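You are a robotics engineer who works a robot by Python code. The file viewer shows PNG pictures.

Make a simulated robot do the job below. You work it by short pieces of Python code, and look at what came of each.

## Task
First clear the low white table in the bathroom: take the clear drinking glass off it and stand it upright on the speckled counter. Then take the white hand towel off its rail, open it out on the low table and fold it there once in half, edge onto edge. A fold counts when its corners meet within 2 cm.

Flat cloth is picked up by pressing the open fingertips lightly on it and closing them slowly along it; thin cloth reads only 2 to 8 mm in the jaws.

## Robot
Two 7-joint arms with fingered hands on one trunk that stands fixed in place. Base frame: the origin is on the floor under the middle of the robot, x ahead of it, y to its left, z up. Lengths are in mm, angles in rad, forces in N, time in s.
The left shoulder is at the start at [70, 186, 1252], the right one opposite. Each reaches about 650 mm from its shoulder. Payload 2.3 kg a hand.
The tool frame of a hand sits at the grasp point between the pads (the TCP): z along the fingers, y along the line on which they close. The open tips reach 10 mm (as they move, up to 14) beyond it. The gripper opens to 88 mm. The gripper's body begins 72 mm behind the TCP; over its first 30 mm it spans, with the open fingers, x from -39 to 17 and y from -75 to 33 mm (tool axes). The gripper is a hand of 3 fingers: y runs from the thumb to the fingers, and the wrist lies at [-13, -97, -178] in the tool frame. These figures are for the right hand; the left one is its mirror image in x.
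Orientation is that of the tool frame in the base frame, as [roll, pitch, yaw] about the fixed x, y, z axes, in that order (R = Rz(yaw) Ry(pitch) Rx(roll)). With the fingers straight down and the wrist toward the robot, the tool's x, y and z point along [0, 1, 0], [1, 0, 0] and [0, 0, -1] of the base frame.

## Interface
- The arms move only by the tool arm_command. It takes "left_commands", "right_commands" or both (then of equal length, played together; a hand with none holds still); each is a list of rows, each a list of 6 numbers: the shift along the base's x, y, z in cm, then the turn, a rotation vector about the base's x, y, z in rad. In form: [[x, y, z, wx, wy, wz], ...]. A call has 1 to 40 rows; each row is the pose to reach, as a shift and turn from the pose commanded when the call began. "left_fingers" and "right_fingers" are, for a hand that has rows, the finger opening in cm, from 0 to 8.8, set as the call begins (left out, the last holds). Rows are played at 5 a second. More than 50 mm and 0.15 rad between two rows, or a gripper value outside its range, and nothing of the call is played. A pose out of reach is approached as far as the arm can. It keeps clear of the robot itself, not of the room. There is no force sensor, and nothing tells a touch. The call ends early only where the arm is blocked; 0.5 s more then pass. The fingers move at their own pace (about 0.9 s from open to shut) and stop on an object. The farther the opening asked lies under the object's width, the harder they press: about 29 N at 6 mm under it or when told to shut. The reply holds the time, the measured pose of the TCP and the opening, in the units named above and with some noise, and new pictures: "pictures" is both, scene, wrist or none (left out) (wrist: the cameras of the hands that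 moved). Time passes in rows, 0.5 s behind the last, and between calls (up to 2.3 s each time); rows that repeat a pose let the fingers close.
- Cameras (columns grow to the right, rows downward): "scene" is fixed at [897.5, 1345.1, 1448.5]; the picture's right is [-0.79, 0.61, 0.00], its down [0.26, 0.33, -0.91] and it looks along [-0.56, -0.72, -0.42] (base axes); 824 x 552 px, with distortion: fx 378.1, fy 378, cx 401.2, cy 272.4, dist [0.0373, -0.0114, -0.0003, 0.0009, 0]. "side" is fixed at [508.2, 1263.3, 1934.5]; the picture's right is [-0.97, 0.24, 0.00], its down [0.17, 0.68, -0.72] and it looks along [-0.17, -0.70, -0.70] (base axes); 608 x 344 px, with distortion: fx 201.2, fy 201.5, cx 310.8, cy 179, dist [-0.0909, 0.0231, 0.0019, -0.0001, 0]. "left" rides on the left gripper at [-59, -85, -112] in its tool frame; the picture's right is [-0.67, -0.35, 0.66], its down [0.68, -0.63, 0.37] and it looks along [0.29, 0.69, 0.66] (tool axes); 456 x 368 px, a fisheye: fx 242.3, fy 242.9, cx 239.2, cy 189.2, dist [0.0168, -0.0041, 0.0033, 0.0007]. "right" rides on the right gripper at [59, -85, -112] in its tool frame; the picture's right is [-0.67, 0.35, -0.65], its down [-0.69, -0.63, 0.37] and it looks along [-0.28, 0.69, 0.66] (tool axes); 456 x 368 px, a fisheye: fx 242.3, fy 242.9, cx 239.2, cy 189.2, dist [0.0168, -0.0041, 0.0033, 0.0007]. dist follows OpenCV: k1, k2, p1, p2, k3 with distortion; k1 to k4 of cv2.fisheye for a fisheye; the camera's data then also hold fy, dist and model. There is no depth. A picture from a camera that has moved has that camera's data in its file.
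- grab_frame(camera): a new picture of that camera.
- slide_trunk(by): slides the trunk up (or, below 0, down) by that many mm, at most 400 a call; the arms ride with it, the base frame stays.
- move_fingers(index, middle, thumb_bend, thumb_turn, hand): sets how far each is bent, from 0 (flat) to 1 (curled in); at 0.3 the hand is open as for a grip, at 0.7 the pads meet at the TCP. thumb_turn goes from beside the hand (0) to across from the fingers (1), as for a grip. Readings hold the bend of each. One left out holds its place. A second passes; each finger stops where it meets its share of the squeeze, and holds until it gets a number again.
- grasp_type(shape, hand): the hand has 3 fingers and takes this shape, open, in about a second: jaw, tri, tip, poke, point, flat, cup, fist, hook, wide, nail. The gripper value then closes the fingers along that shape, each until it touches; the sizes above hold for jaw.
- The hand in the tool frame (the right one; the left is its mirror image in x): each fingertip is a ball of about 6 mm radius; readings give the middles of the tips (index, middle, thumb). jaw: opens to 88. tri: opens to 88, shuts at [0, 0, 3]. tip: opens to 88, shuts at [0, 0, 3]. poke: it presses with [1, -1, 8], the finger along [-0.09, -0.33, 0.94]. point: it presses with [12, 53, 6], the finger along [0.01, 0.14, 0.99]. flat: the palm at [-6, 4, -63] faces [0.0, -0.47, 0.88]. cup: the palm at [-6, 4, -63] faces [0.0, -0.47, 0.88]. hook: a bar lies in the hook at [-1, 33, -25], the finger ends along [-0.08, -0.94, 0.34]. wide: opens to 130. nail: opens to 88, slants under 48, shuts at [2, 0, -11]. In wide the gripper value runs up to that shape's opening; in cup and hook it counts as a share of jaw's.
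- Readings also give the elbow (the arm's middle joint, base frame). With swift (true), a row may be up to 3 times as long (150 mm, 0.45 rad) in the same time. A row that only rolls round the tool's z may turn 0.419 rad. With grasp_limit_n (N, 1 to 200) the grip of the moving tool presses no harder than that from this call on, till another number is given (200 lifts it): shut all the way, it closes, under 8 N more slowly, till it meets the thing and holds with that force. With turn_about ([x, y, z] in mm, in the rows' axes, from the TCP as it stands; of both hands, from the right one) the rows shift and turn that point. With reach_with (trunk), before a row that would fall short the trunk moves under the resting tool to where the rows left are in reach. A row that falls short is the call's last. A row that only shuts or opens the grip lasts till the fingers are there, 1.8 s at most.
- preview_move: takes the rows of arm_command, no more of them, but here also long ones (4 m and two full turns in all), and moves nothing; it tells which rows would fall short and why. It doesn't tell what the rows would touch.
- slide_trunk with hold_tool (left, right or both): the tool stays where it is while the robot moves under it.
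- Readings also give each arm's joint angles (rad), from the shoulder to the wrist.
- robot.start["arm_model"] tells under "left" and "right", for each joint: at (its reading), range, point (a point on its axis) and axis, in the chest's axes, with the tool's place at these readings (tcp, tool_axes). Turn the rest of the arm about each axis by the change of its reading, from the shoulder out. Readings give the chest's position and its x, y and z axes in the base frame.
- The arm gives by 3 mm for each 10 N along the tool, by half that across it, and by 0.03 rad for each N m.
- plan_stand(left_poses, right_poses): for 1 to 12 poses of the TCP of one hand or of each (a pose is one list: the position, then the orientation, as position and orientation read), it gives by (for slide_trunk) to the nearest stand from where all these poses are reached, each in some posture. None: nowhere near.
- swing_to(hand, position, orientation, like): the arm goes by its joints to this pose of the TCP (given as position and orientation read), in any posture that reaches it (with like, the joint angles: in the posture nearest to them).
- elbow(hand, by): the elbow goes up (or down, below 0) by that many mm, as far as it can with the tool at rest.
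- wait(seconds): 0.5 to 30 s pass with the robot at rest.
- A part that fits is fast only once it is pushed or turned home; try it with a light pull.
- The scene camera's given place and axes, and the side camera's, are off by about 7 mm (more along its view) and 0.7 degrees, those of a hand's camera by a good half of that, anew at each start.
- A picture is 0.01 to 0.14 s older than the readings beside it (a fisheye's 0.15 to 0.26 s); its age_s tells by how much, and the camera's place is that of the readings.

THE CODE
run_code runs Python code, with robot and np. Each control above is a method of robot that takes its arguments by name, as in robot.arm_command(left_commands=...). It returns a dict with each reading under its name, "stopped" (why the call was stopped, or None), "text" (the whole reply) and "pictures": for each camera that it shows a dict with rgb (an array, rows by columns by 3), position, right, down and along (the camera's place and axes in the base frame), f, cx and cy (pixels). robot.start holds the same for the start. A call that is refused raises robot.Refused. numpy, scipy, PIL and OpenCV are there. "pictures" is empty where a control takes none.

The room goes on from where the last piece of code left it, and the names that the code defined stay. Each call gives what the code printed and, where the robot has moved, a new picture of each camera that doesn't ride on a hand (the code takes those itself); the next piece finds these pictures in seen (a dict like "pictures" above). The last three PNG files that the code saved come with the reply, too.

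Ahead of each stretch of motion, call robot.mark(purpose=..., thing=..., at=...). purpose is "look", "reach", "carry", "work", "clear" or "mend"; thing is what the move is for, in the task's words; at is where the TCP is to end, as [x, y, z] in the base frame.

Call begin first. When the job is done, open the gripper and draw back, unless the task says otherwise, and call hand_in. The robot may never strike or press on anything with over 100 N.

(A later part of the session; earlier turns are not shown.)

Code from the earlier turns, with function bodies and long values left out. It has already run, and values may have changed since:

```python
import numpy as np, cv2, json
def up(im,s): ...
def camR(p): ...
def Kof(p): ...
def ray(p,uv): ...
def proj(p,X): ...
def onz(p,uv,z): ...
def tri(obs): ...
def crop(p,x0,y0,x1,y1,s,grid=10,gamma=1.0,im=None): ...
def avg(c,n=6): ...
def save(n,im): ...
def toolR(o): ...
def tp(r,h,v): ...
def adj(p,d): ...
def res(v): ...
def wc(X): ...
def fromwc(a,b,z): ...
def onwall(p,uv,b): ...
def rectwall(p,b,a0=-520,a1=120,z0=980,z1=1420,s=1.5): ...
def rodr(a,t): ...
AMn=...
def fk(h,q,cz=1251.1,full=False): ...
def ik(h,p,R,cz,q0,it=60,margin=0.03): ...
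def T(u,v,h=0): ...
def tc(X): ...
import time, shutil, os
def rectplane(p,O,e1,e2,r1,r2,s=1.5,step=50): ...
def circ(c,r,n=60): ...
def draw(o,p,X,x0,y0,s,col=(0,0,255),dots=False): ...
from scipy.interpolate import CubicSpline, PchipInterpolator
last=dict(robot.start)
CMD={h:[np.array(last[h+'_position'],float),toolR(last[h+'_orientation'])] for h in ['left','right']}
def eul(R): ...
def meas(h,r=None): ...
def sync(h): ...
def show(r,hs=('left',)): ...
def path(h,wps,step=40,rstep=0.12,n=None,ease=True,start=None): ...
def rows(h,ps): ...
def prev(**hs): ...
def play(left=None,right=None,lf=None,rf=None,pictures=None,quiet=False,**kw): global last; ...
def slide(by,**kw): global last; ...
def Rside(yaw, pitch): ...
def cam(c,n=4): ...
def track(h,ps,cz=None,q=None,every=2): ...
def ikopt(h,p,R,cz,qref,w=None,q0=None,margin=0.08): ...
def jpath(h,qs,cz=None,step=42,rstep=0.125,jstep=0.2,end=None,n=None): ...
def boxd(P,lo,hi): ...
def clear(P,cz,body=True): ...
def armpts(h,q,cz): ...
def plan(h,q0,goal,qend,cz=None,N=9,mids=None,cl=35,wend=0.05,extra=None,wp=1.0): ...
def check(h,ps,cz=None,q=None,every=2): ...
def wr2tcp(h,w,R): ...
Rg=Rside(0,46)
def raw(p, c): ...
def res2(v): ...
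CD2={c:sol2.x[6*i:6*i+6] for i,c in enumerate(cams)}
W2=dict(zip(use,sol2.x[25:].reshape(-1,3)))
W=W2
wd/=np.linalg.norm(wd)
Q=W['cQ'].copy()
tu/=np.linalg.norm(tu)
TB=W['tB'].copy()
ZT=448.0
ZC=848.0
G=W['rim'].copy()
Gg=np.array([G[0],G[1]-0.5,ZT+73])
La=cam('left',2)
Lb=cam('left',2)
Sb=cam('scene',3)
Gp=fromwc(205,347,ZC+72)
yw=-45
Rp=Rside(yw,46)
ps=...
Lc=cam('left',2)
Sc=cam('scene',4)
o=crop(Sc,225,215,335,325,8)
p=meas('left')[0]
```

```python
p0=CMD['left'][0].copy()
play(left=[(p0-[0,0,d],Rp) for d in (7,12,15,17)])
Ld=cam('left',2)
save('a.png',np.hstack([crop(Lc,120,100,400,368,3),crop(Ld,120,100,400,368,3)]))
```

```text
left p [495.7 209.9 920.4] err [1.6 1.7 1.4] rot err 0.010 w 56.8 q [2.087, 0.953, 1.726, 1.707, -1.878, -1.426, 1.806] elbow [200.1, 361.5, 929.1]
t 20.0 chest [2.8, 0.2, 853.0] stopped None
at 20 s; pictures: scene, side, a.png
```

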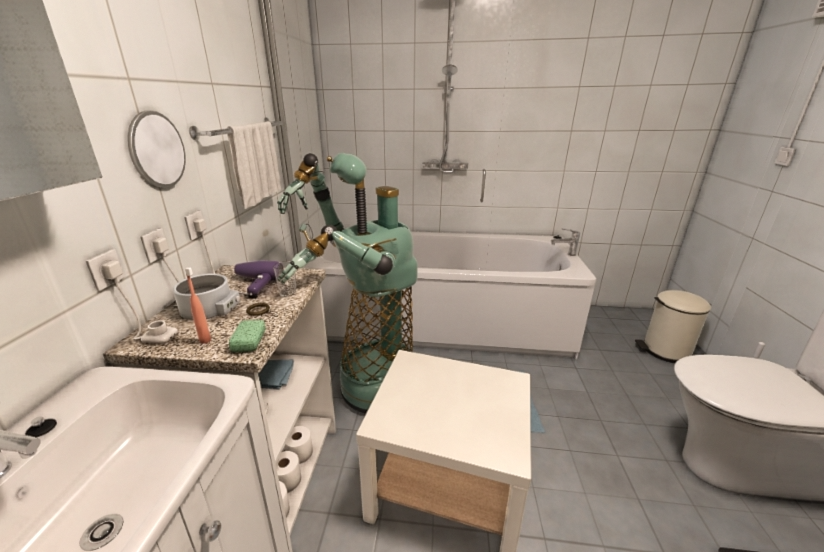

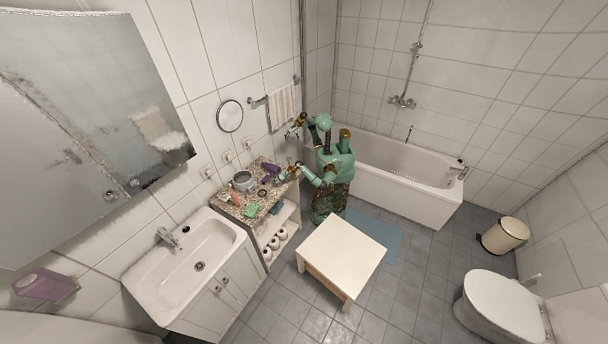

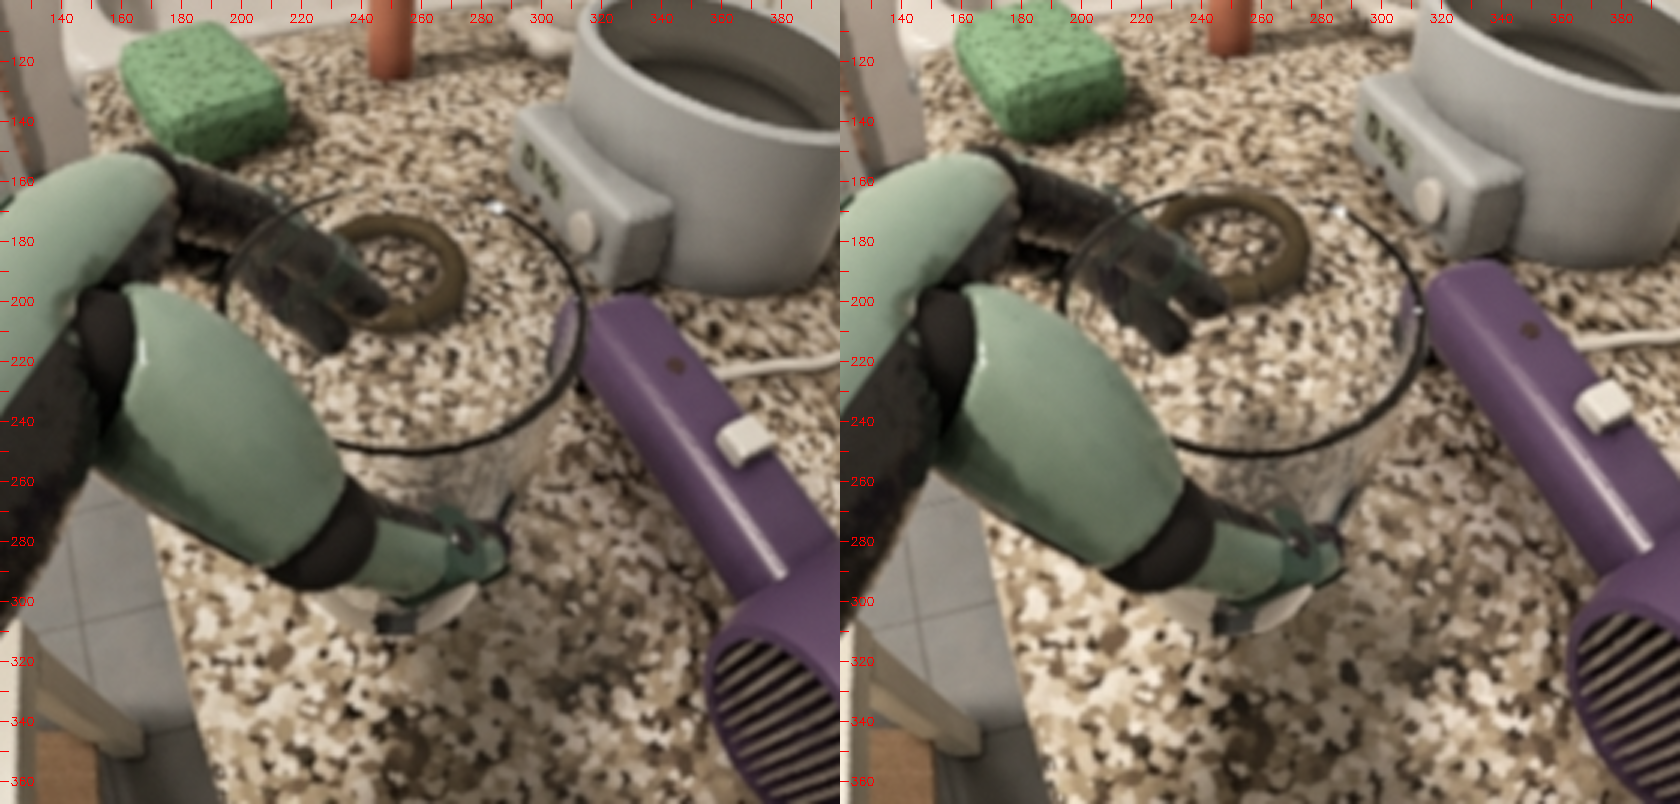

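```python
pc=CMD['left'][0].copy(); back=pc-Rp[:,2]*110+[0,0,20]
ps=[(pc,Rp)]*2+path('left',[(pc-Rp[:,2]*50,Rp),(back,Rp)],step=30)
r=prev(left=ps)
robot.mark(purpose='clear',thing='clear drinking glass',at=list(map(float,back)))
play(left=ps,lf=88,grasp_limit_n=200)
Le=cam('left',3); Se=cam('scene',4); G2=np.array([495.7,209.9,ZC+106])
o=crop(Le,0,0,456,368,3); draw(o,Le,circ(G2,32.5),0,0,3); draw(o,Le,circ(G2-[0,0,106],26),0,0,3); save('a.png',o)
```

```text
every row is in reach
left fingertips at the last pose, as now bent (base frame): [[468.0, 282.0, 1019.0], [462.0, 290.0, 1009.0], [417.0, 237.0, 1015.0]]
left p [ 440.4  262.2 1017.9] err [ 0.3 -0.  -0.2] rot err 0.010 w 80.9 q [2.36, 0.932, 1.822, 1.398, -1.723, -1.682, 1.487] elbow [173.1, 355.0, 964.7]
t 27.0 chest [4.2, 1.9, 851.6] stopped None
at 31 s; pictures: scene, side, a.png
```

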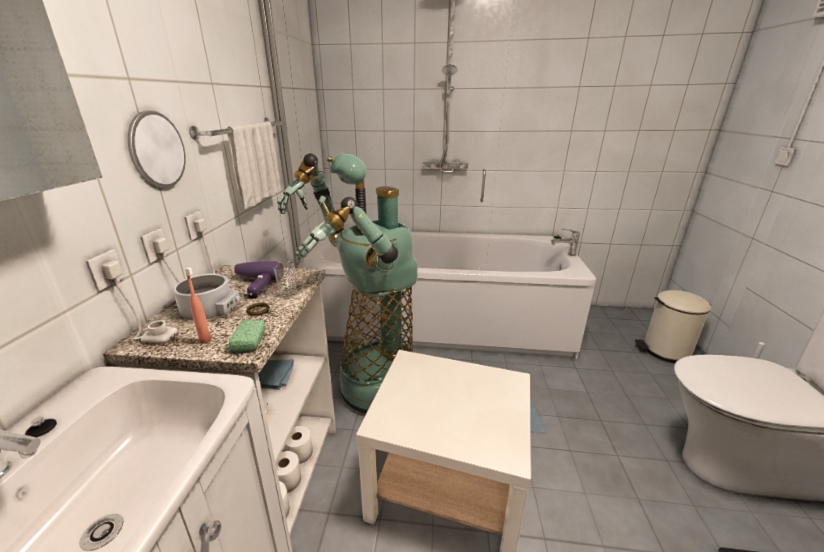

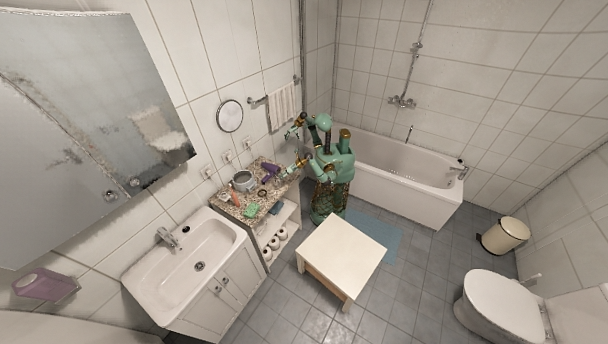

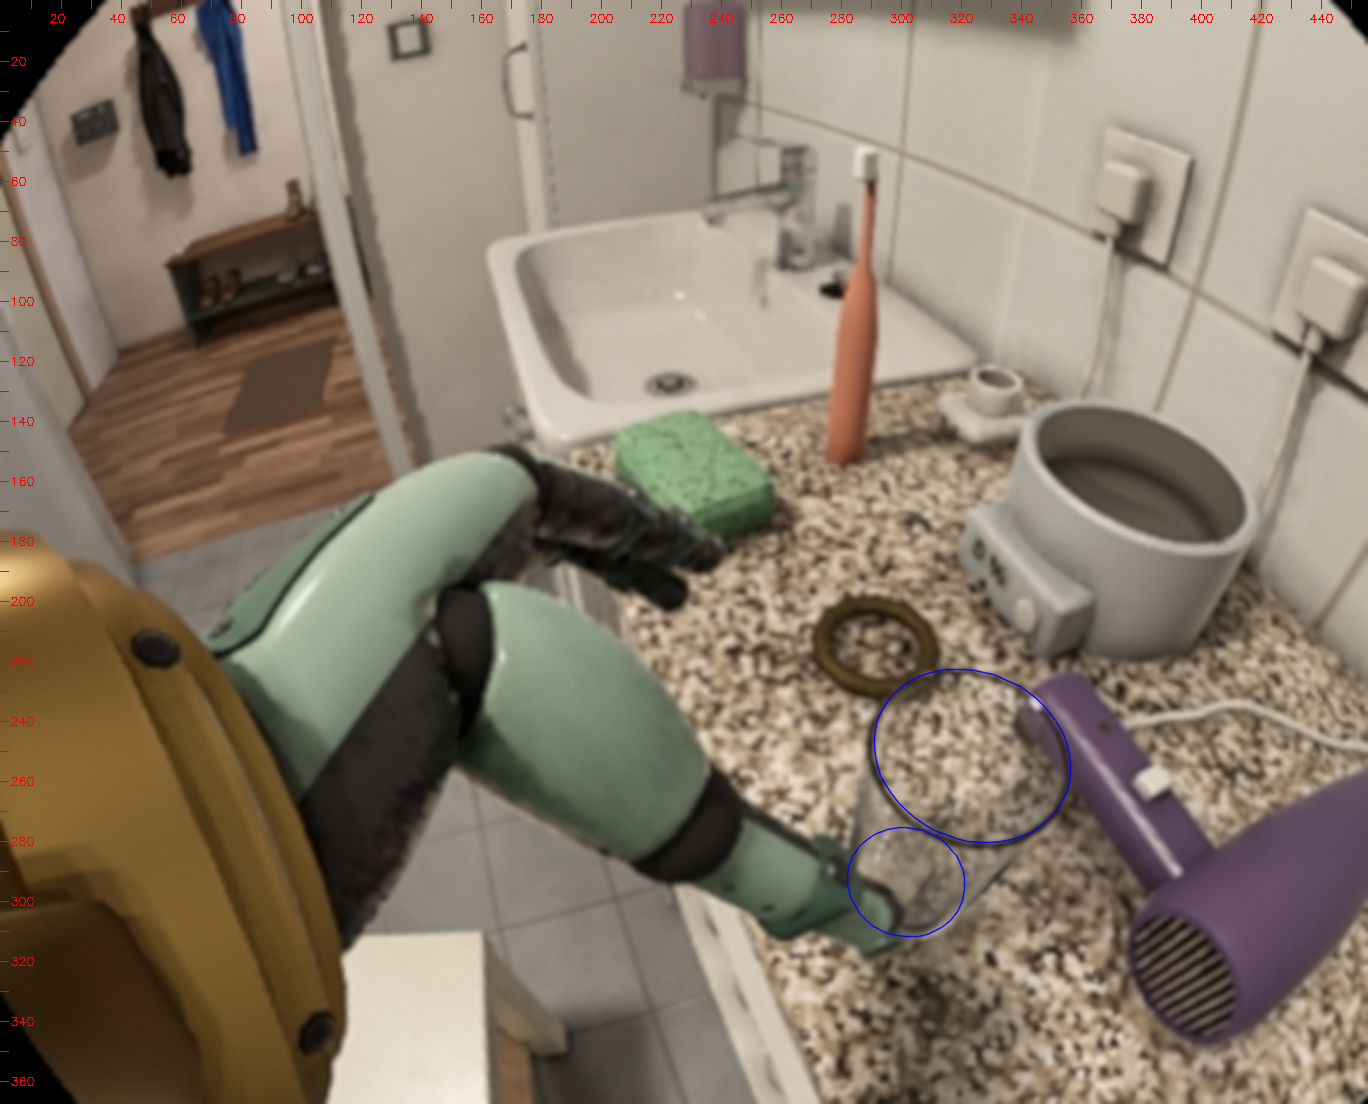

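```python
src=r'''
import numpy as np, cv2, copy
from scipy.spatial import cKDTree
import scipy.sparse as sp
class Cloth:
    def __init__(s,W=350,L=580,nx=13,ny=21,c=22,mu=0.6,mus=0.5,th=5,comp=0.0,alt=True):
        s.nx,s.ny,s.W,s.L,s.mu,s.mus,s.th=nx,ny,W,L,mu,mus,th
        a,b=np.meshgrid(np.linspace(0,W,nx),np.linspace(0,L,ny),indexing='ij'); s.m=np.c_[a.ravel(),b.ravel()]
        I=np.arange(nx*ny).reshape(nx,ny); s.I=I; tr=[]
        for i in range(nx-1):
            for j in range(ny-1):
                p,q,r,t=I[i,j],I[i+1,j],I[i+1,j+1],I[i,j+1]
                tr+=[(p,q,r),(p,r,t)] if (not alt or (i+j)%2==0) else [(p,q,t),(q,r,t)]
        s.tr=np.array(tr); ed={}
        for t in tr:
            for k in range(3): ed.setdefault(tuple(sorted((t[k],t[(k+1)%3]))),[]).append(t[(k+2)%3])
        cols=[]
        for e in ed:
            for cset,lst in cols:
                if e[0] not in cset and e[1] not in cset: cset.update(e); lst.append(e); break
            else: cols.append((set(e),[e]))
        s.cols=[]
        for _,l in cols:
            l=np.array(l); s.cols.append((l[:,0].copy(),l[:,1].copy(),np.linalg.norm(s.m[l[:,0]]-s.m[l[:,1]],axis=1)))
        N=nx*ny; K=sp.lil_matrix((N,N)); A=W*L/len(tr)
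        def cot(a,b): return (a@b)/abs(a[0]*b[1]-a[1]*b[0])
        for (i,j),o in ed.items():
            if len(o)==2:
                x0,x1,x2,x3=s.m[[i,j,o[0],o[1]]]; e0=x1-x0
                c01,c02,c03,c04=cot(e0,x2-x0),cot(e0,x3-x0),cot(-e0,x2-x1),cot(-e0,x3-x1)
                k=np.array([c03+c04,c01+c02,-c01-c03,-c02-c04]); ii=[i,j,o[0],o[1]]
                K[np.ix_(ii,ii)]+=np.outer(k,k)/(2*A)
        s.K=K.tocsr()*(9810*c**3/(2*A)); s.comp=comp
        s.x=np.c_[s.m,np.full(N,2.)]; s.v=np.zeros((N,3)); s.pin=None; s.table=True; s.cand=None; s.k=0; s.drag=2.0
        s.tcm=s.m[s.tr].mean(1); s.h=max(W/(nx-1),L/(ny-1))
    def corners(s): return s.I[[0,-1,0,-1],[0,0,-1,-1]]
    def near(s,a,b): return int(np.argmin(np.linalg.norm(s.m-[a,b],axis=1)))
    def step(s,dt,pp=None):
        x0=s.x; s.v+=dt*(np.array([0,0,-9810.])-s.K@(x0+s.v*0.004)); s.v*=1-s.drag*dt
        x=x0+dt*s.v
        for it in range(2):
            for i,j,l in s.cols:
                if pp is not None: x[s.pin]=pp
                d=x[j]-x[i]; n=np.sqrt((d*d).sum(1)); g=1-l/n
                if s.comp: g=np.where(g<0,g*s.comp,g)
                d*=(0.5*g)[:,None]; x[i]+=d; x[j]-=d
        if s.k%8==0:
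            cen=x[s.tr].mean(1); M=cKDTree(x).sparse_distance_matrix(cKDTree(cen),s.h*0.8+6,output_type='ndarray'); vi,ti=M['i'],M['j']
            ok=np.linalg.norm(s.m[vi]-s.tcm[ti],axis=1)>s.h*1.15; vi,ti=vi[ok],ti[ok]
            s.cand=None
            if len(vi):
                t=s.tr[ti]; n,bc,dd=s.bary(x0,vi,t); ok=(bc.min(1)>-0.25)&(np.abs(dd)<s.th+9)
                if ok.any(): s.cand=(vi[ok],t[ok],np.sign(dd[ok]))
        s.k+=1
        if s.cand is not None:
            vi,t,sg=s.cand; n,bc,dd=s.bary(x,vi,t); pen=s.th-dd*sg; ok=(pen>0)&(bc.min(1)>-0.08)
            if ok.any():
                vi,t,n,bc,pen=vi[ok],t[ok],n[ok]*sg[ok,None],bc[ok],np.minimum(pen[ok],0.3)
                dx=x-x0; rel=dx[vi]-(dx[t]*bc[...,None]).sum(1); rel-=n*(rel*n).sum(1)[:,None]; rn=np.linalg.norm(rel,axis=1)+1e-12
                c=(n*pen[:,None]-rel*np.minimum(1,s.mus*pen/rn)[:,None])/(1+(bc*bc).sum(1))[:,None]*0.5
                idx=np.r_[vi,t.ravel()]; val=np.vstack([c,(-c[:,None,:]*bc[...,None]).reshape(-1,3)])
                for k in range(3): x[:,k]+=np.bincount(idx,val[:,k],len(x))
        if s.table:
            lo=np.array([0,0,-60.]);hi=np.array([479,548,0.]); r=10.
            cp=np.clip(x,lo+r-2,hi-r+2); d=x-cp; n=np.sqrt((d*d).sum(1))+1e-9; ok=n<r
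            if ok.any():
                nn=d[ok]/n[ok,None]; pen=r-n[ok]; rel=(x-x0)[ok]; rel-=nn*(rel*nn).sum(1)[:,None]; rn=np.linalg.norm(rel,axis=1)+1e-12
                x[ok]+=nn*pen[:,None]-rel*np.minimum(1,s.mu*pen/rn)[:,None]
        if pp is not None: x[s.pin]=pp
        s.v=(x-x0)/dt; s.x=x
    def bary(s,x,vi,t):
        a=x[t[:,0]];e1=x[t[:,1]]-a;e2=x[t[:,2]]-a;p=x[vi]-a
        n=np.c_[e1[:,1]*e2[:,2]-e1[:,2]*e2[:,1],e1[:,2]*e2[:,0]-e1[:,0]*e2[:,2],e1[:,0]*e2[:,1]-e1[:,1]*e2[:,0]]
        n2=(n*n).sum(1)+1e-9; n/=np.sqrt(n2)[:,None]
        d11=(e1*e1).sum(1);d22=(e2*e2).sum(1);d12=(e1*e2).sum(1);p1=(p*e1).sum(1);p2=(p*e2).sum(1)
        b1=(d22*p1-d12*p2)/n2;b2=(d11*p2-d12*p1)/n2
        return n,np.c_[1-b1-b2,b1,b2],(p*n).sum(1)
    def run(s,T,dt=1e-3):
        pp=None if s.pin is None else s.x[s.pin].copy()
        for _ in range(int(T/dt)): s.step(dt,pp)
    def move(s,wps,speed=250,dt=1e-3,rot=None):
        p0=s.x[s.pin].copy(); c=p0[0]; P=np.vstack([c,wps]); cum=np.r_[0,np.cumsum(np.linalg.norm(np.diff(P,axis=0),axis=1)+1e-6)]; n=int((cum[-1]/speed+0.2)/dt)
        t=np.linspace(0,1,n); v=np.minimum(1,np.minimum(t,1-t)*n*dt/0.2)+1e-6; u=np.cumsum(v)/v.sum()
        Pi=np.array([np.interp(u*cum[-1],cum,P[:,k]) for k in range(3)]).T
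        for i in range(n): s.step(dt,Pi[i]+((p0-c) if rot is None else (p0-c)@rot(u[i]).T))
    def grab(s,idx): s.pin=np.atleast_1d(idx)
    def drop(s,T=0.5): s.pin=None; s.run(T)
    def img(s,view='top',sc=0.55,txt=''):
        x=s.x; im=np.full((int(760*sc),int(660*sc),3),90,np.uint8)
        if view=='top':
            uv=np.c_[x[:,0]+90,650-x[:,1]]*sc; dep=x[:,2]; cv2.rectangle(im,(int(90*sc),int(102*sc)),(int(569*sc),int(650*sc)),(150,150,140),-1); vd=np.array([0,0,1.])
            cv2.circle(im,(int(52*sc),int(722*sc)),int(540*sc),(0,200,0),1); cv2.circle(im,(int(52*sc),int(722*sc)),int(620*sc),(200,200,0),1)
        else:
            e=np.array([np.cos(view),np.sin(view),0]); vd=np.array([e[1],-e[0],0]); uv=np.c_[(x-x.mean(0))@e+330,x[:,2].max()+20-x[:,2]]*sc; dep=x@vd
        t=s.tr; n=np.cross(x[t[:,1]]-x[t[:,0]],x[t[:,2]]-x[t[:,0]]); n/=np.linalg.norm(n,axis=1,keepdims=True); f=n@vd
        li=vd+np.array([0.4,0.3,0.3]); li/=np.linalg.norm(li)
        for k in np.argsort(dep[t].mean(1)):
            sh=0.35+0.65*abs(n[k]@li); col=np.array([255,240,220] if f[k]>0 else [150,190,255])*sh
            cv2.fillConvexPoly(im,np.round(uv[t[k]]).astype(np.int32),tuple(map(int,col)))
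        b=np.r_[s.I[:,0],s.I[-1,:],s.I[::-1,-1],s.I[0,::-1]]; cv2.polylines(im,[np.round(uv[b]).astype(np.int32)],True,(160,0,0),1)
        for k,col in zip(s.corners(),[(255,0,0),(0,200,0),(0,0,255),(255,0,255)]): cv2.circle(im,tuple(map(int,uv[k])),3,col,-1)
        cv2.putText(im,txt+(' %.2f'%s.cover() if view=='top' else ''),(4,14),0,0.45,(255,255,255),1)
        return im
    def cover(s):
        im=np.zeros((400,400),np.uint8); cv2.fillPoly
        for t in s.tr: cv2.fillConvexPoly(im,np.round((s.x[t,:2]+100)/2*16).astype(np.int32),1,8,4)
        return im.sum()*4/(s.W*s.L)
'''
open('clothsim.py','w').write(src)
import importlib,sys; sys.path.insert(0,'.'); import clothsim; importlib.reload(clothsim); from clothsim import Cloth
import copy
def hang(c,a,b,pos,d,seed=0,two=True):
    # hang by material point (a,b); the face +z of the material faces -d
    rng=np.random.default_rng(seed); m=c.m-[a,b]; g=np.array([c.W/2-a,c.L/2-b]); g/=np.linalg.norm(g); e=np.array([-g[1],g[0]])
    d=np.array([d[0],d[1],0.])/np.linalg.norm(d); lat=np.cross([0,0,1],-d)
    c.x=np.array(pos,float)+np.outer(m@g,[0,0,-1])+np.outer(m@e,lat)
    ph=rng.uniform(0,6.28,3); s_=m@e
    c.x+=np.outer(4*np.sin(s_/70+ph[0])+2*np.sin(s_/25+ph[1]),d)+rng.normal(0,0.3,c.x.shape)
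    c.v[:]=0; c.grab(c.near(a,b)); c.drag=6; c.run(1.2); c.drag=2
t0=time.time(); ims=[]
c=Cloth(); hang(c,0,580,[360,15,720],[-350,525]); print(time.time()-t0)
ims+=[c.img(0.58),c.img(0.58+1.57)]
c.move([[360,15,640],[300,105,520],[40,500,70],[10,540,15]]); c.drop(); ims.append(c.img()); print(time.time()-t0)
save('a.png',np.hstack(ims))
```

```text
1.720003604888916
7.533307313919067
at 31 s; pictures: a.png
```

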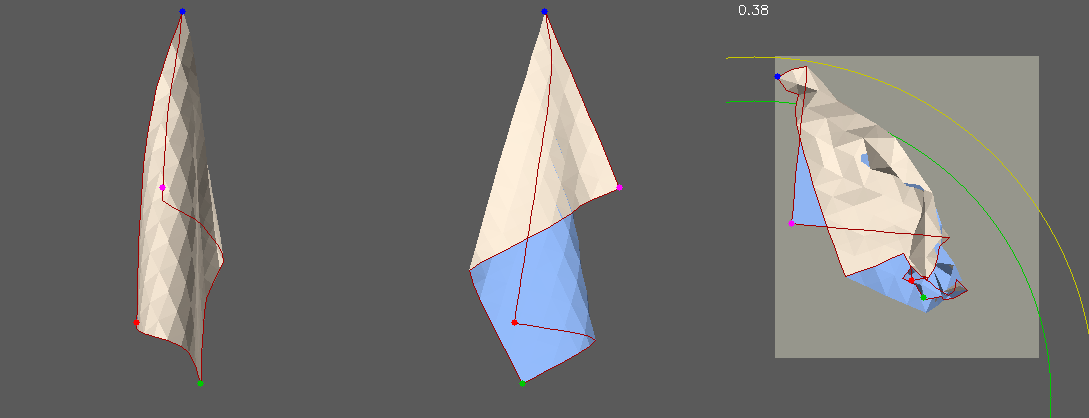

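```python
def hang(c,a,b,pos,d,seed=0,pins=None):
    rng=np.random.default_rng(seed); m=c.m-[a,b]; g=np.array([c.W/2-a,c.L/2-b]); g/=np.linalg.norm(g); e=np.array([-g[1],g[0]])
    d=np.array([d[0],d[1],0.])/np.linalg.norm(d); lat=np.cross([0,0,1],-d)
    c.x=np.array(pos,float)+np.outer(m@g,[0,0,-1])+np.outer(m@e,lat)
    ph=rng.uniform(0,6.28,3); s_=m@e; c.grab([c.near(*p) for p in pins])
    pert=np.outer(4*np.sin(s_/70+ph[0])+2*np.sin(s_/25+ph[1]),d)+rng.normal(0,0.3,c.x.shape); pert[c.pin]=0; c.x+=pert
    c.v[:]=0; c.drag=6; c.run(1.5); c.drag=2
t0=time.time(); rowsim=[]
for cc,comp,seed in [(15,0.0,0),(25,0.0,1),(15,0.05,2)]:
    c=Cloth(c=cc,comp=comp); hang(c,175,580,[190,15,620],[0,1],seed,[(175,580),(204,580)])
    ims=[c.img(0.),c.img(1.57)]
    c.move([[190,15,560],[190,90,470],[185,490,80],[180,540,20]]); c.drop(); ims.append(c.img(txt='lay %d %.2f'%(cc,comp)))
    c=Cloth(c=cc,comp=comp); hang(c,175,580,[190,-40,60],[0,1],seed,[(175,580),(204,580)])
    c.move([[190,40,40],[180,540,20]],speed=200); c.drop(); ims.append(c.img(txt='drag'))
    rowsim.append(np.hstack(ims)); print(time.time()-t0)
save('a.png',np.vstack(rowsim))
```

```text
12.103081941604614
25.616310596466064
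41.53838229179382
at 31 s; pictures: a.png
```

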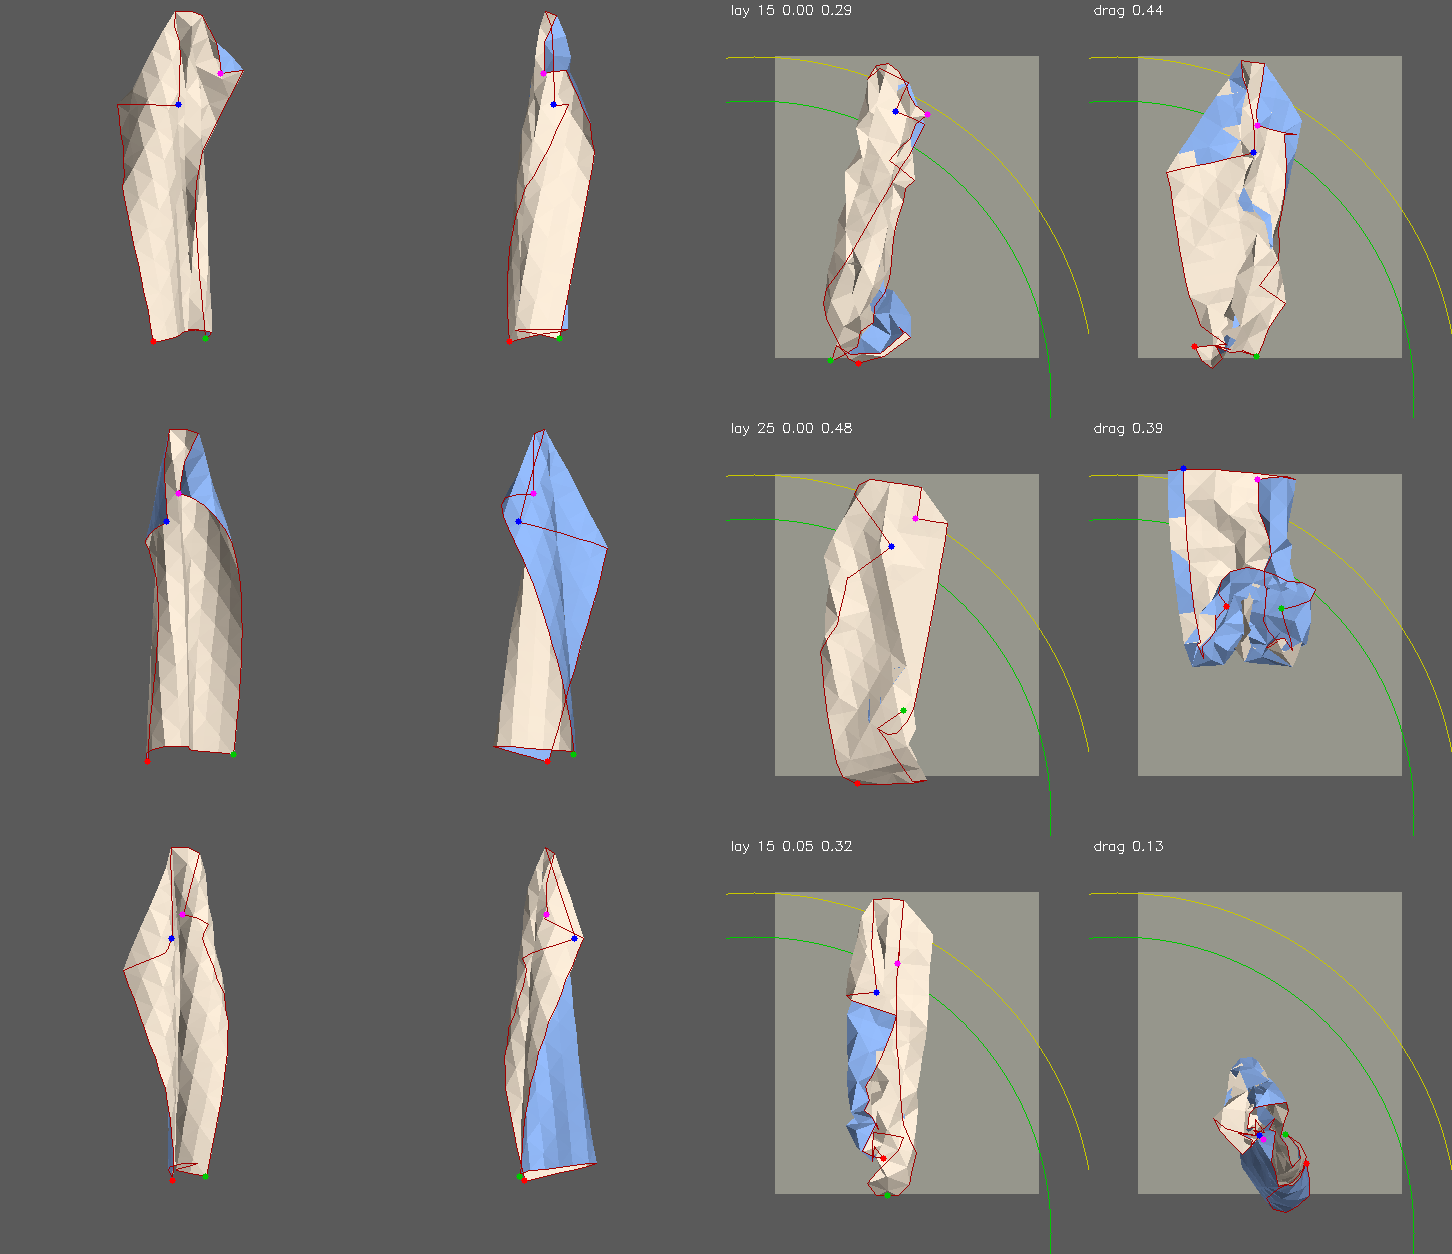

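```python
def maxv(u,cz,zrel):
    m=AMn['right']; best=None
    from scipy.optimize import minimize
    def f(q):
        p,R,P,A=fk('right',q,cz,True); t=tc(p)
        X=np.array([P[3]+(P[5]-P[3])*s for s in (0,.25,.5,.75,1)]+[P[5]+(p-P[5])*s for s in (.35,.7,1)]); rr=np.array([35,33,33,30,32,45,25,15])
        c=np.hypot(X[:,0],X[:,1])-rr-140
        return -t[1]+0.1*(t[0]-u)**2+0.1*(p[2]-cz-zrel)**2+0.5*(np.minimum(c,0)**2).sum()
    for q0 in ([0.8,-0.35,1.4,1.3,0,0,0],[0.8,-0.35,-1.4,1.3,0,0,0]):
        s=minimize(f,q0,bounds=[(a+0.04,b-0.04) for a,b in m['rng']])
        if best is None or s.fun<best.fun: best=s
    p,R,P,A=fk('right',best.x,cz,True); return best.x,p,R,P
for u in (40,80,150,250,330):
    for zrel in (-100,-200):
        q,p,R,P=maxv(u,700,zrel); print(u,zrel,tc(p)[:2],p,q.round(2).tolist(),'elb',P[3],'wr',P[5], robot.plan_stand(right_poses=[list(map(float,p))+eul(R)])['text'])
```

```text
40 -100 [38.7 23.6] [ 79.  309.4 599.2] [0.66, -0.36, 1.49, 1.58, -1.49, 0.06, -0.69] elb [195.7 -83.4 536.4] wr [147.8 120.9 569.4] by: None
40 -200 [38.9 27.2] [ 77.2 312.5 500.4] [0.62, -0.36, 1.39, 1.36, -0.91, -0.04, -1.01] elb [187.9 -83.7 530.6] wr [154.6 125.6 516. ] by: None
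80 -100 [77.8  9.9] [119.  320.4 599.1] [0.6, -0.36, 1.54, 1.54, -2.54, 0.07, -0.56] elb [187.3 -83.3 530.3] wr [156.2 123.8 565.7] by: None
80 -200 [78.  15.3] [116.1 325.  500.3] [0.57, -0.36, 1.46, 1.32, -2.82, 0.05, 0.33] elb [180.3 -83.5 525.6] wr [162.3 127.8 513.3] by: None
150 -100 [147.1 -27. ] [197.  329.5 599.6] [0.9, -0.36, 1.57, 1.42, 0.49, 0.25, -0.07] elb [231.6 -83.4 571.8] wr [213.9 127.8 586. ] by: -200.0
150 -200 [146.3 -24.7] [195.  330.9 500.4] [0.55, -0.36, 1.57, 1.25, -2.12, -0.19, -2.92] elb [179.3 -83.3 525.1] wr [187.3 128.5 512.5] by: None
250 -100 [245.4 -97.7] [318.  327.4 600.4] [1.19, -0.36, 1.57, 1.17, -2.12, -0.19, -2.92] elb [261.4 -83.4 622.9] wr [290.3 126.7 611.4] by: -200.0
250 -200 [ 244.5 -112.1] [325.5 315.  501.3] [0.91, -0.36, 1.57, 1.03, -1.89, -0.16, -2.84] elb [232.8 -83.4 573.2] wr [280.2 120.4 536.5] by: -300.0
330 -100 [ 322.  -189.6] [433.3 295.4 601. ] [1.3, -0.36, 1.57, 0.9, 0.58, 0.24, -0.02] elb [269.  -83.4 645.6] wr [353.1 110.3 622.8] by: -200.0
330 -200 [ 319.8 -221.5] [449.7 267.9 502.9] [1.09, -0.36, 1.57, 0.76, -2.12, -0.19, -2.92] elb [253.1 -83.4 604.8] wr [353.6  96.3 552.7] by: -300.0
at 39 s; pictures: scene, side
```

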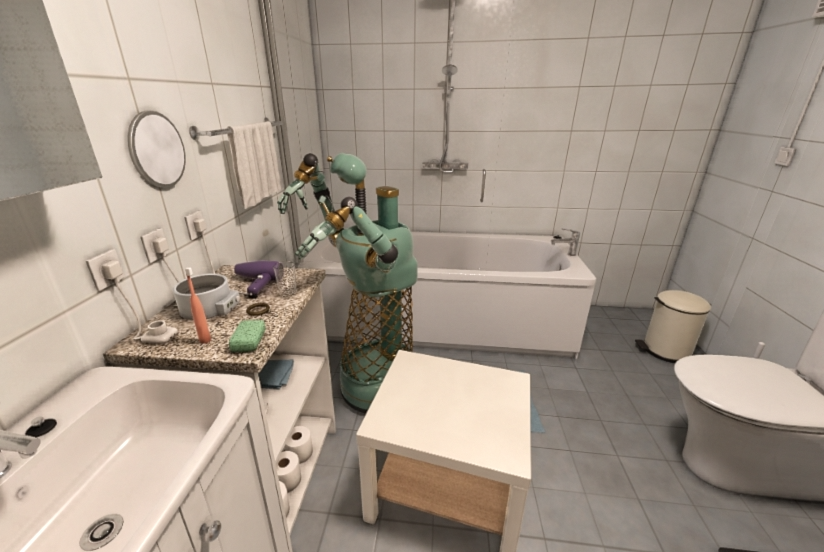

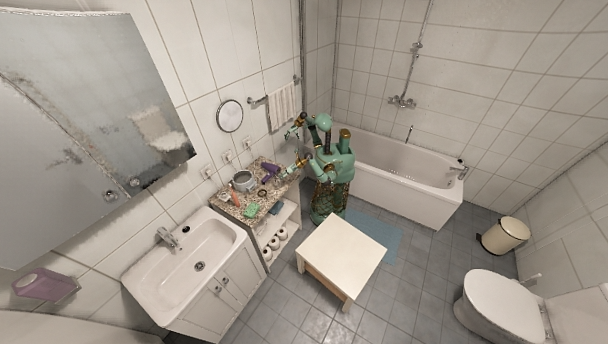

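```python
s=open('clothsim.py').read()
s=s.replace("bc[ok],np.minimum(pen[ok],0.3)","bc[ok],pen[ok]")
s=s.replace("rel-=n*(rel*n).sum(1)[:,None]; rn=np.linalg.norm(rel,axis=1)+1e-12\n                c=(n*pen[:,None]-rel*np.minimum(1,s.mus*pen/rn)[:,None])/(1+(bc*bc).sum(1))[:,None]*0.5",
"vn=(rel*n).sum(1); rel-=n*vn[:,None]; rn=np.linalg.norm(rel,axis=1)+1e-12; pen=np.clip(np.minimum(pen,0.01*np.minimum(pen,3)-vn),0,None)\n                cnt=np.bincount(np.r_[vi,t.ravel()],np.r_[np.ones(len(vi)),np.abs(bc).ravel()],len(x)); wv=np.maximum(cnt[vi]+(cnt[t]*np.abs(bc)).sum(1),1+(bc*bc).sum(1))\n                c=(n*pen[:,None]-rel*np.minimum(1,s.mus*pen/rn)[:,None])/wv[:,None]")
s=s.replace("if ok.any(): s.cand=(vi[ok],t[ok],np.sign(dd[ok]))","if ok.any(): s.cand=(vi[ok],t[ok],np.sign(dd[ok]))").replace("th=5,","th=6,")
open('clothsim.py','w').write(s); importlib.reload(clothsim); Cloth=clothsim.Cloth
def arc(p,q,h,n=9):
    p=np.array(p,float);q=np.array(q,float); t=np.linspace(0,1,n)[1:]; u=(1-np.cos(np.pi*t))/2*0.5+t*0.5
    return p+np.outer(u,q-p)+np.outer(np.sin(np.pi*t)*h,[0,0,1])
def errs(c):
    k=c.corners(); return ' %.0f %.0f'%(np.linalg.norm(c.x[k[0]]-c.x[k[2]]),np.linalg.norm(c.x[k[1]]-c.x[k[3]]))
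t0=time.time(); rowsim=[]
for cc,comp,h in [(15,0.0,120),(25,0.0,120),(18,0.1,220)]:
    c=Cloth(c=cc,comp=comp); c.x[:,0]+=40; k=c.corners(); c.run(0.2); ims=[]
    c.grab(k[2]); c.move(arc(c.x[k[2]],[40,0,15],h),speed=300); c.drop(); ims.append(c.img(txt='FL'+errs(c)))
    c.grab(k[3]); c.move(arc(c.x[k[3]],c.x[k[1]]+[0,0,13],h*0.5),speed=300); c.drop(); ims.append(c.img(txt='FR'+errs(c)))
    c=Cloth(c=cc,comp=comp); c.x[:,0]+=40; c.run(0.2); i=c.near(175,580)
    c.grab(i); c.move(arc(c.x[i],[215,0,15],h),speed=300); c.drop(); ims.append(c.img(txt='mid'+errs(c)))
    rowsim.append(np.hstack(ims)); print(time.time()-t0)
save('a.png',np.vstack(rowsim))
```

```text
Traceback (most recent call last):
  File "code30", line 7, in <module>
    open('clothsim.py','w').write(s); importlib.reload(clothsim); Cloth=clothsim.Cloth
                                      ~~~~~~~~~~~~~~~~^^^^^^^^^^
ImportError: module clothsim not in sys.modules
at 39 s; pictures: none, as the robot has not moved
```

```python
ns={}; exec(open('clothsim.py').read(),ns); Cloth=ns['Cloth']
def arc(p,q,h,n=9):
    p=np.array(p,float);q=np.array(q,float); t=np.linspace(0,1,n)[1:]; u=(1-np.cos(np.pi*t))/2*0.5+t*0.5
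    return p+np.outer(u,q-p)+np.outer(np.sin(np.pi*t)*h,[0,0,1])
def errs(c):
    k=c.corners(); return ' %.0f %.0f'%(np.linalg.norm(c.x[k[0]]-c.x[k[2]]),np.linalg.norm(c.x[k[1]]-c.x[k[3]]))
t0=time.time(); rowsim=[]
for cc,comp,h in [(15,0.0,120),(25,0.0,120),(18,0.1,220)]:
    c=Cloth(c=cc,comp=comp); c.x[:,0]+=40; k=c.corners(); c.run(0.2); ims=[]
    c.grab(k[2]); c.move(arc(c.x[k[2]],[40,0,15],h),speed=300); c.drop(); ims.append(c.img(txt='FL'+errs(c)))
    c.grab(k[3]); c.move(arc(c.x[k[3]],c.x[k[1]]+[0,0,13],h*0.5),speed=300); c.drop(); ims.append(c.img(txt='FR'+errs(c)))
    c=Cloth(c=cc,comp=comp); c.x[:,0]+=40; c.run(0.2); i=c.near(175,580)
    c.grab(i); c.move(arc(c.x[i],[215,0,15],h),speed=300); c.drop(); ims.append(c.img(txt='mid'+errs(c)))
    rowsim.append(np.hstack(ims)); print(time.time()-t0)
save('a.png',np.vstack(rowsim))
```

```text
11.503717422485352
22.42681336402893
37.11808800697327
at 39 s; pictures: a.png
```

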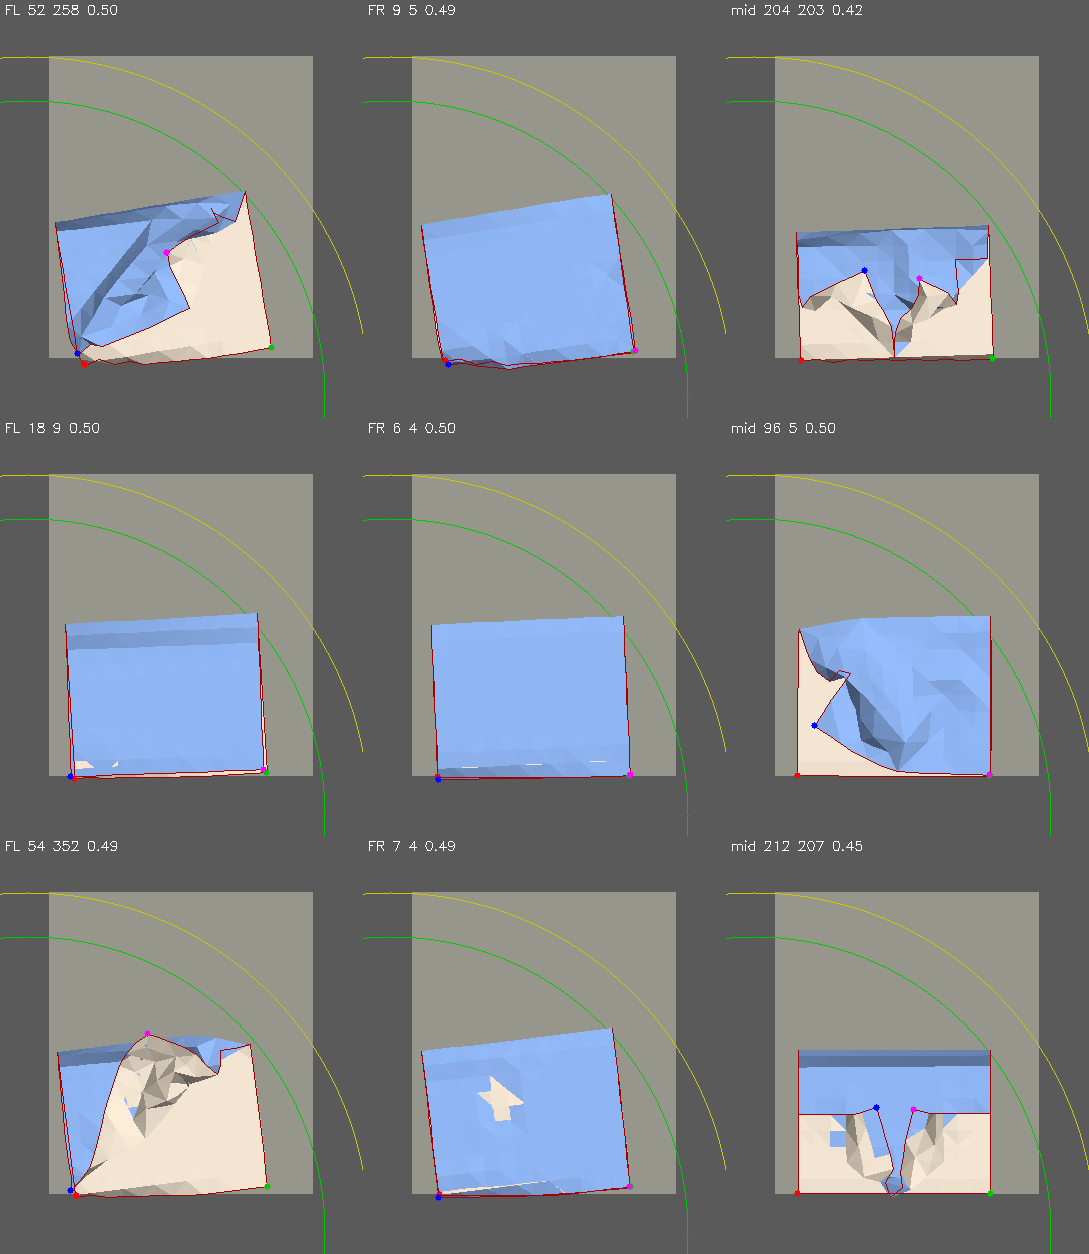

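```python
def move2(c,paths,T,dt=1e-3):
    P=np.stack([np.vstack([c.x[i],p]) for i,p in zip(c.pin,paths)],1)
    seg=np.linalg.norm(np.diff(P,axis=0),axis=2).max(1)+1e-6; cum=np.r_[0,np.cumsum(seg)]; f=PchipInterpolator(cum,P,axis=0)
    n=int(T/dt); t=np.linspace(0,1,n); v=np.minimum(1,np.minimum(t,1-t)*T/0.3)+1e-6; Pi=f(np.cumsum(v)/v.sum()*cum[-1])
    for i in range(n): c.step(dt,Pi[i])
def hang2(c,m1,m2,p1,p2,seed=0):
    rng=np.random.default_rng(seed); m1=np.array(m1,float);m2=np.array(m2,float);p1=np.array(p1,float);p2=np.array(p2,float)
    e=(m2-m1)/np.linalg.norm(m2-m1); g=np.array([-e[1],e[0]]); g*=np.sign((np.array([c.W/2,c.L/2])-m1)@g)
    E=(p2-p1)/np.linalg.norm(p2-p1); mid=(p1+p2)/2; m=c.m-(m1+m2)/2
    c.x=mid+np.outer(m@e,E)+np.outer(m@g,[0,0,-1])+rng.normal(0,.3,c.x.shape); c.v[:]=0; c.grab([c.near(*m1),c.near(*m2)]); c.drag=6
    tb=c.table; c.table=False; move2(c,[[p1],[p2]],0.7); c.run(0.3); c.drag=2; c.table=tb
t0=time.time(); rowsim=[]
for cc,comp in [(15,0.0),(20,0.1)]:
    ims=[]
    c=Cloth(c=cc,comp=comp); k=c.corners(); hang2(c,(350,0),(350,580),[55,-15,400],[10,535,400]); ims.append(c.img(1.57))
    move2(c,[[[55,-15,335],[150,-35,200],[250,-105,60]],[[12,535,335],[160,515,200],[315,455,30]]],2.5); c.grab(k[1]); c.run(0.3); ims.append(c.img(txt='iv'))
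    c.move([[330,-30,60],[395,20,15]]); c.drop(); ims.append(c.img(txt='iv NR'))
    c=Cloth(c=cc,comp=comp); hang2(c,(0,0),(0,580),[250,-105,400],[315,455,400])
    move2(c,[[[250,-105,335],[150,-35,200],[55,-10,30]],[[315,455,335],[160,515,200],[10,545,30]]],2.5); c.drop(); ims.append(c.img(txt='iii'))
    c.grab(k[1]); c.move([[340,-60,30],[400,20,15]]); c.drop(); ims.append(c.img(txt='iii NR'))
    rowsim.append(np.hstack(ims)); print(time.time()-t0)
save('a.png',np.vstack(rowsim))
```

```text
12.119709968566895
27.52503538131714
at 39 s; pictures: a.png
```

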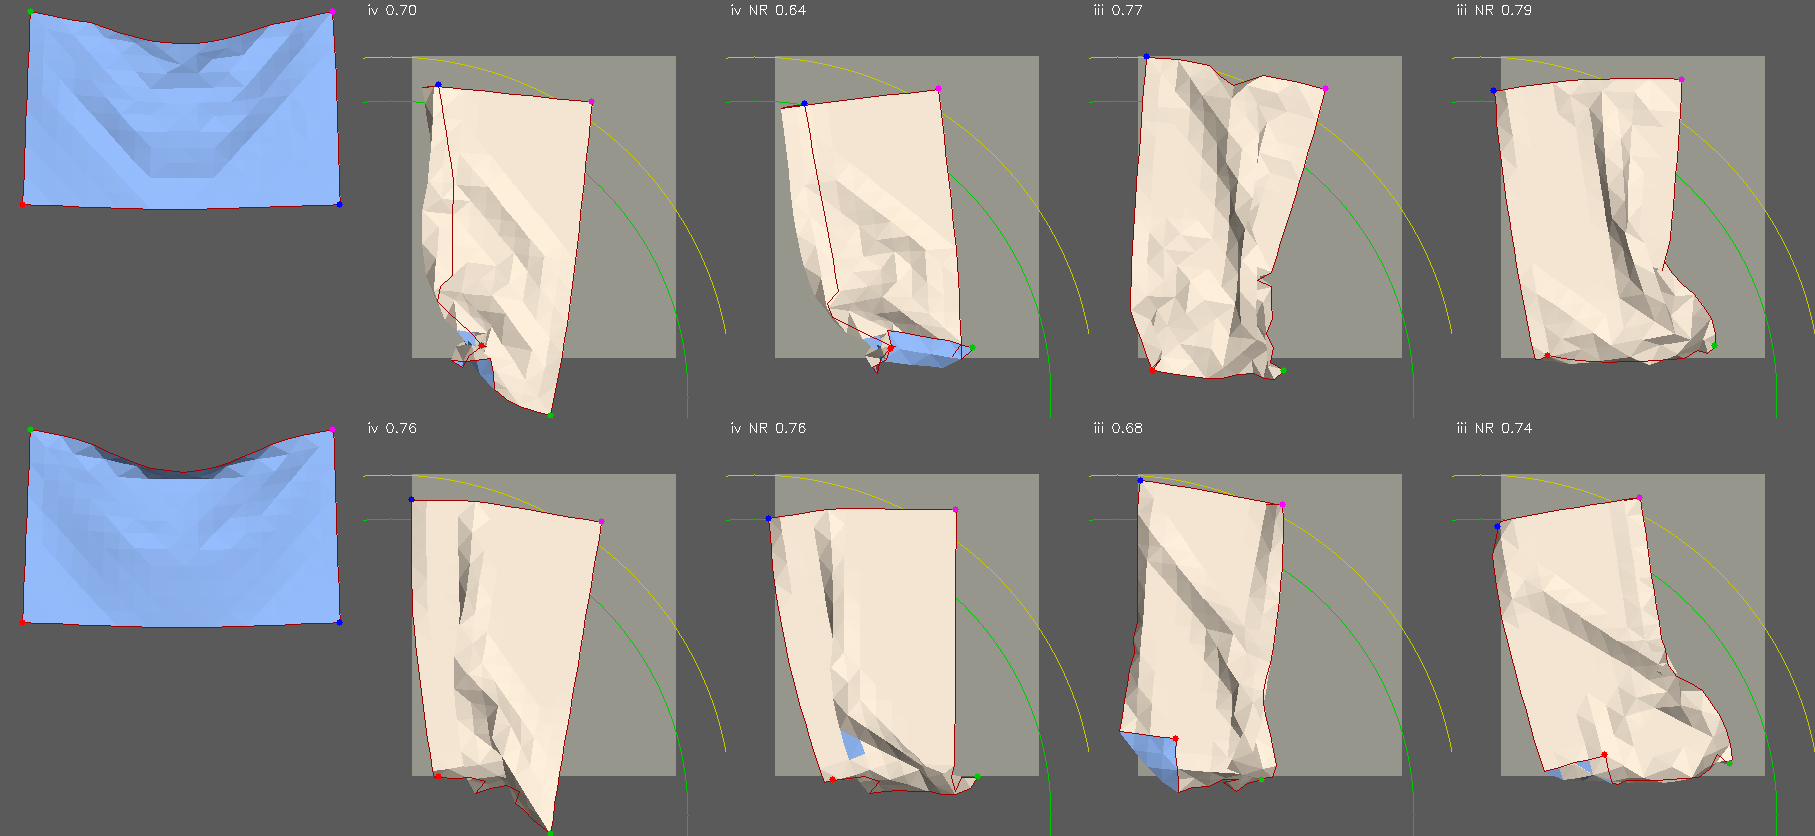

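```python
t0=time.time(); rowsim=[]
for cc,comp in [(15,0.0),(20,0.1)]:
    ims=[]
    c=Cloth(c=cc,comp=comp); k=c.corners(); hang2(c,(0,580),(350,580),[60,-25,610],[395,10,610])
    move2(c,[[[60,-15,570],[60,-5,450],[60,-5,250],[60,-5,50]],[[392,30,570],[360,150,450],[290,235,250],[260,265,30]]],3.0); c.grab(k[2]); c.run(0.4); ims.append(c.img(txt='i pile'))
    c.move([[40,200,100],[10,545,20]]); c.drop(); ims.append(c.img(txt='FL'))
    c.grab(k[3]); c.move([c.x[k[3]]+[20,20,40],[320,460,20]]); c.drop(); ims.append(c.img(txt='FR'))
    c=Cloth(c=cc,comp=comp); hang2(c,(0,0),(0,580),[260,-110,390],[330,445,390])
    move2(c,[[[255,-105,350],[170,-45,250],[70,-10,120],[45,-5,20]],[[322,452,350],[220,495,270],[70,540,110],[5,545,20]]],2.5); c.grab(k[0]); c.run(0.4); ims.append(c.img(txt='iii'))
    c.grab([k[0],k[1]]); move2(c,[[c.x[k[0]]]*2,[[340,-40,30],[390,25,15]]],1.0); c.drop(); ims.append(c.img(txt='iii NR'))
    rowsim.append(np.hstack(ims)); print(time.time()-t0)
save('a.png',np.vstack(rowsim))
```

```text
19.053157806396484
38.81969237327576
at 39 s; pictures: a.png
```

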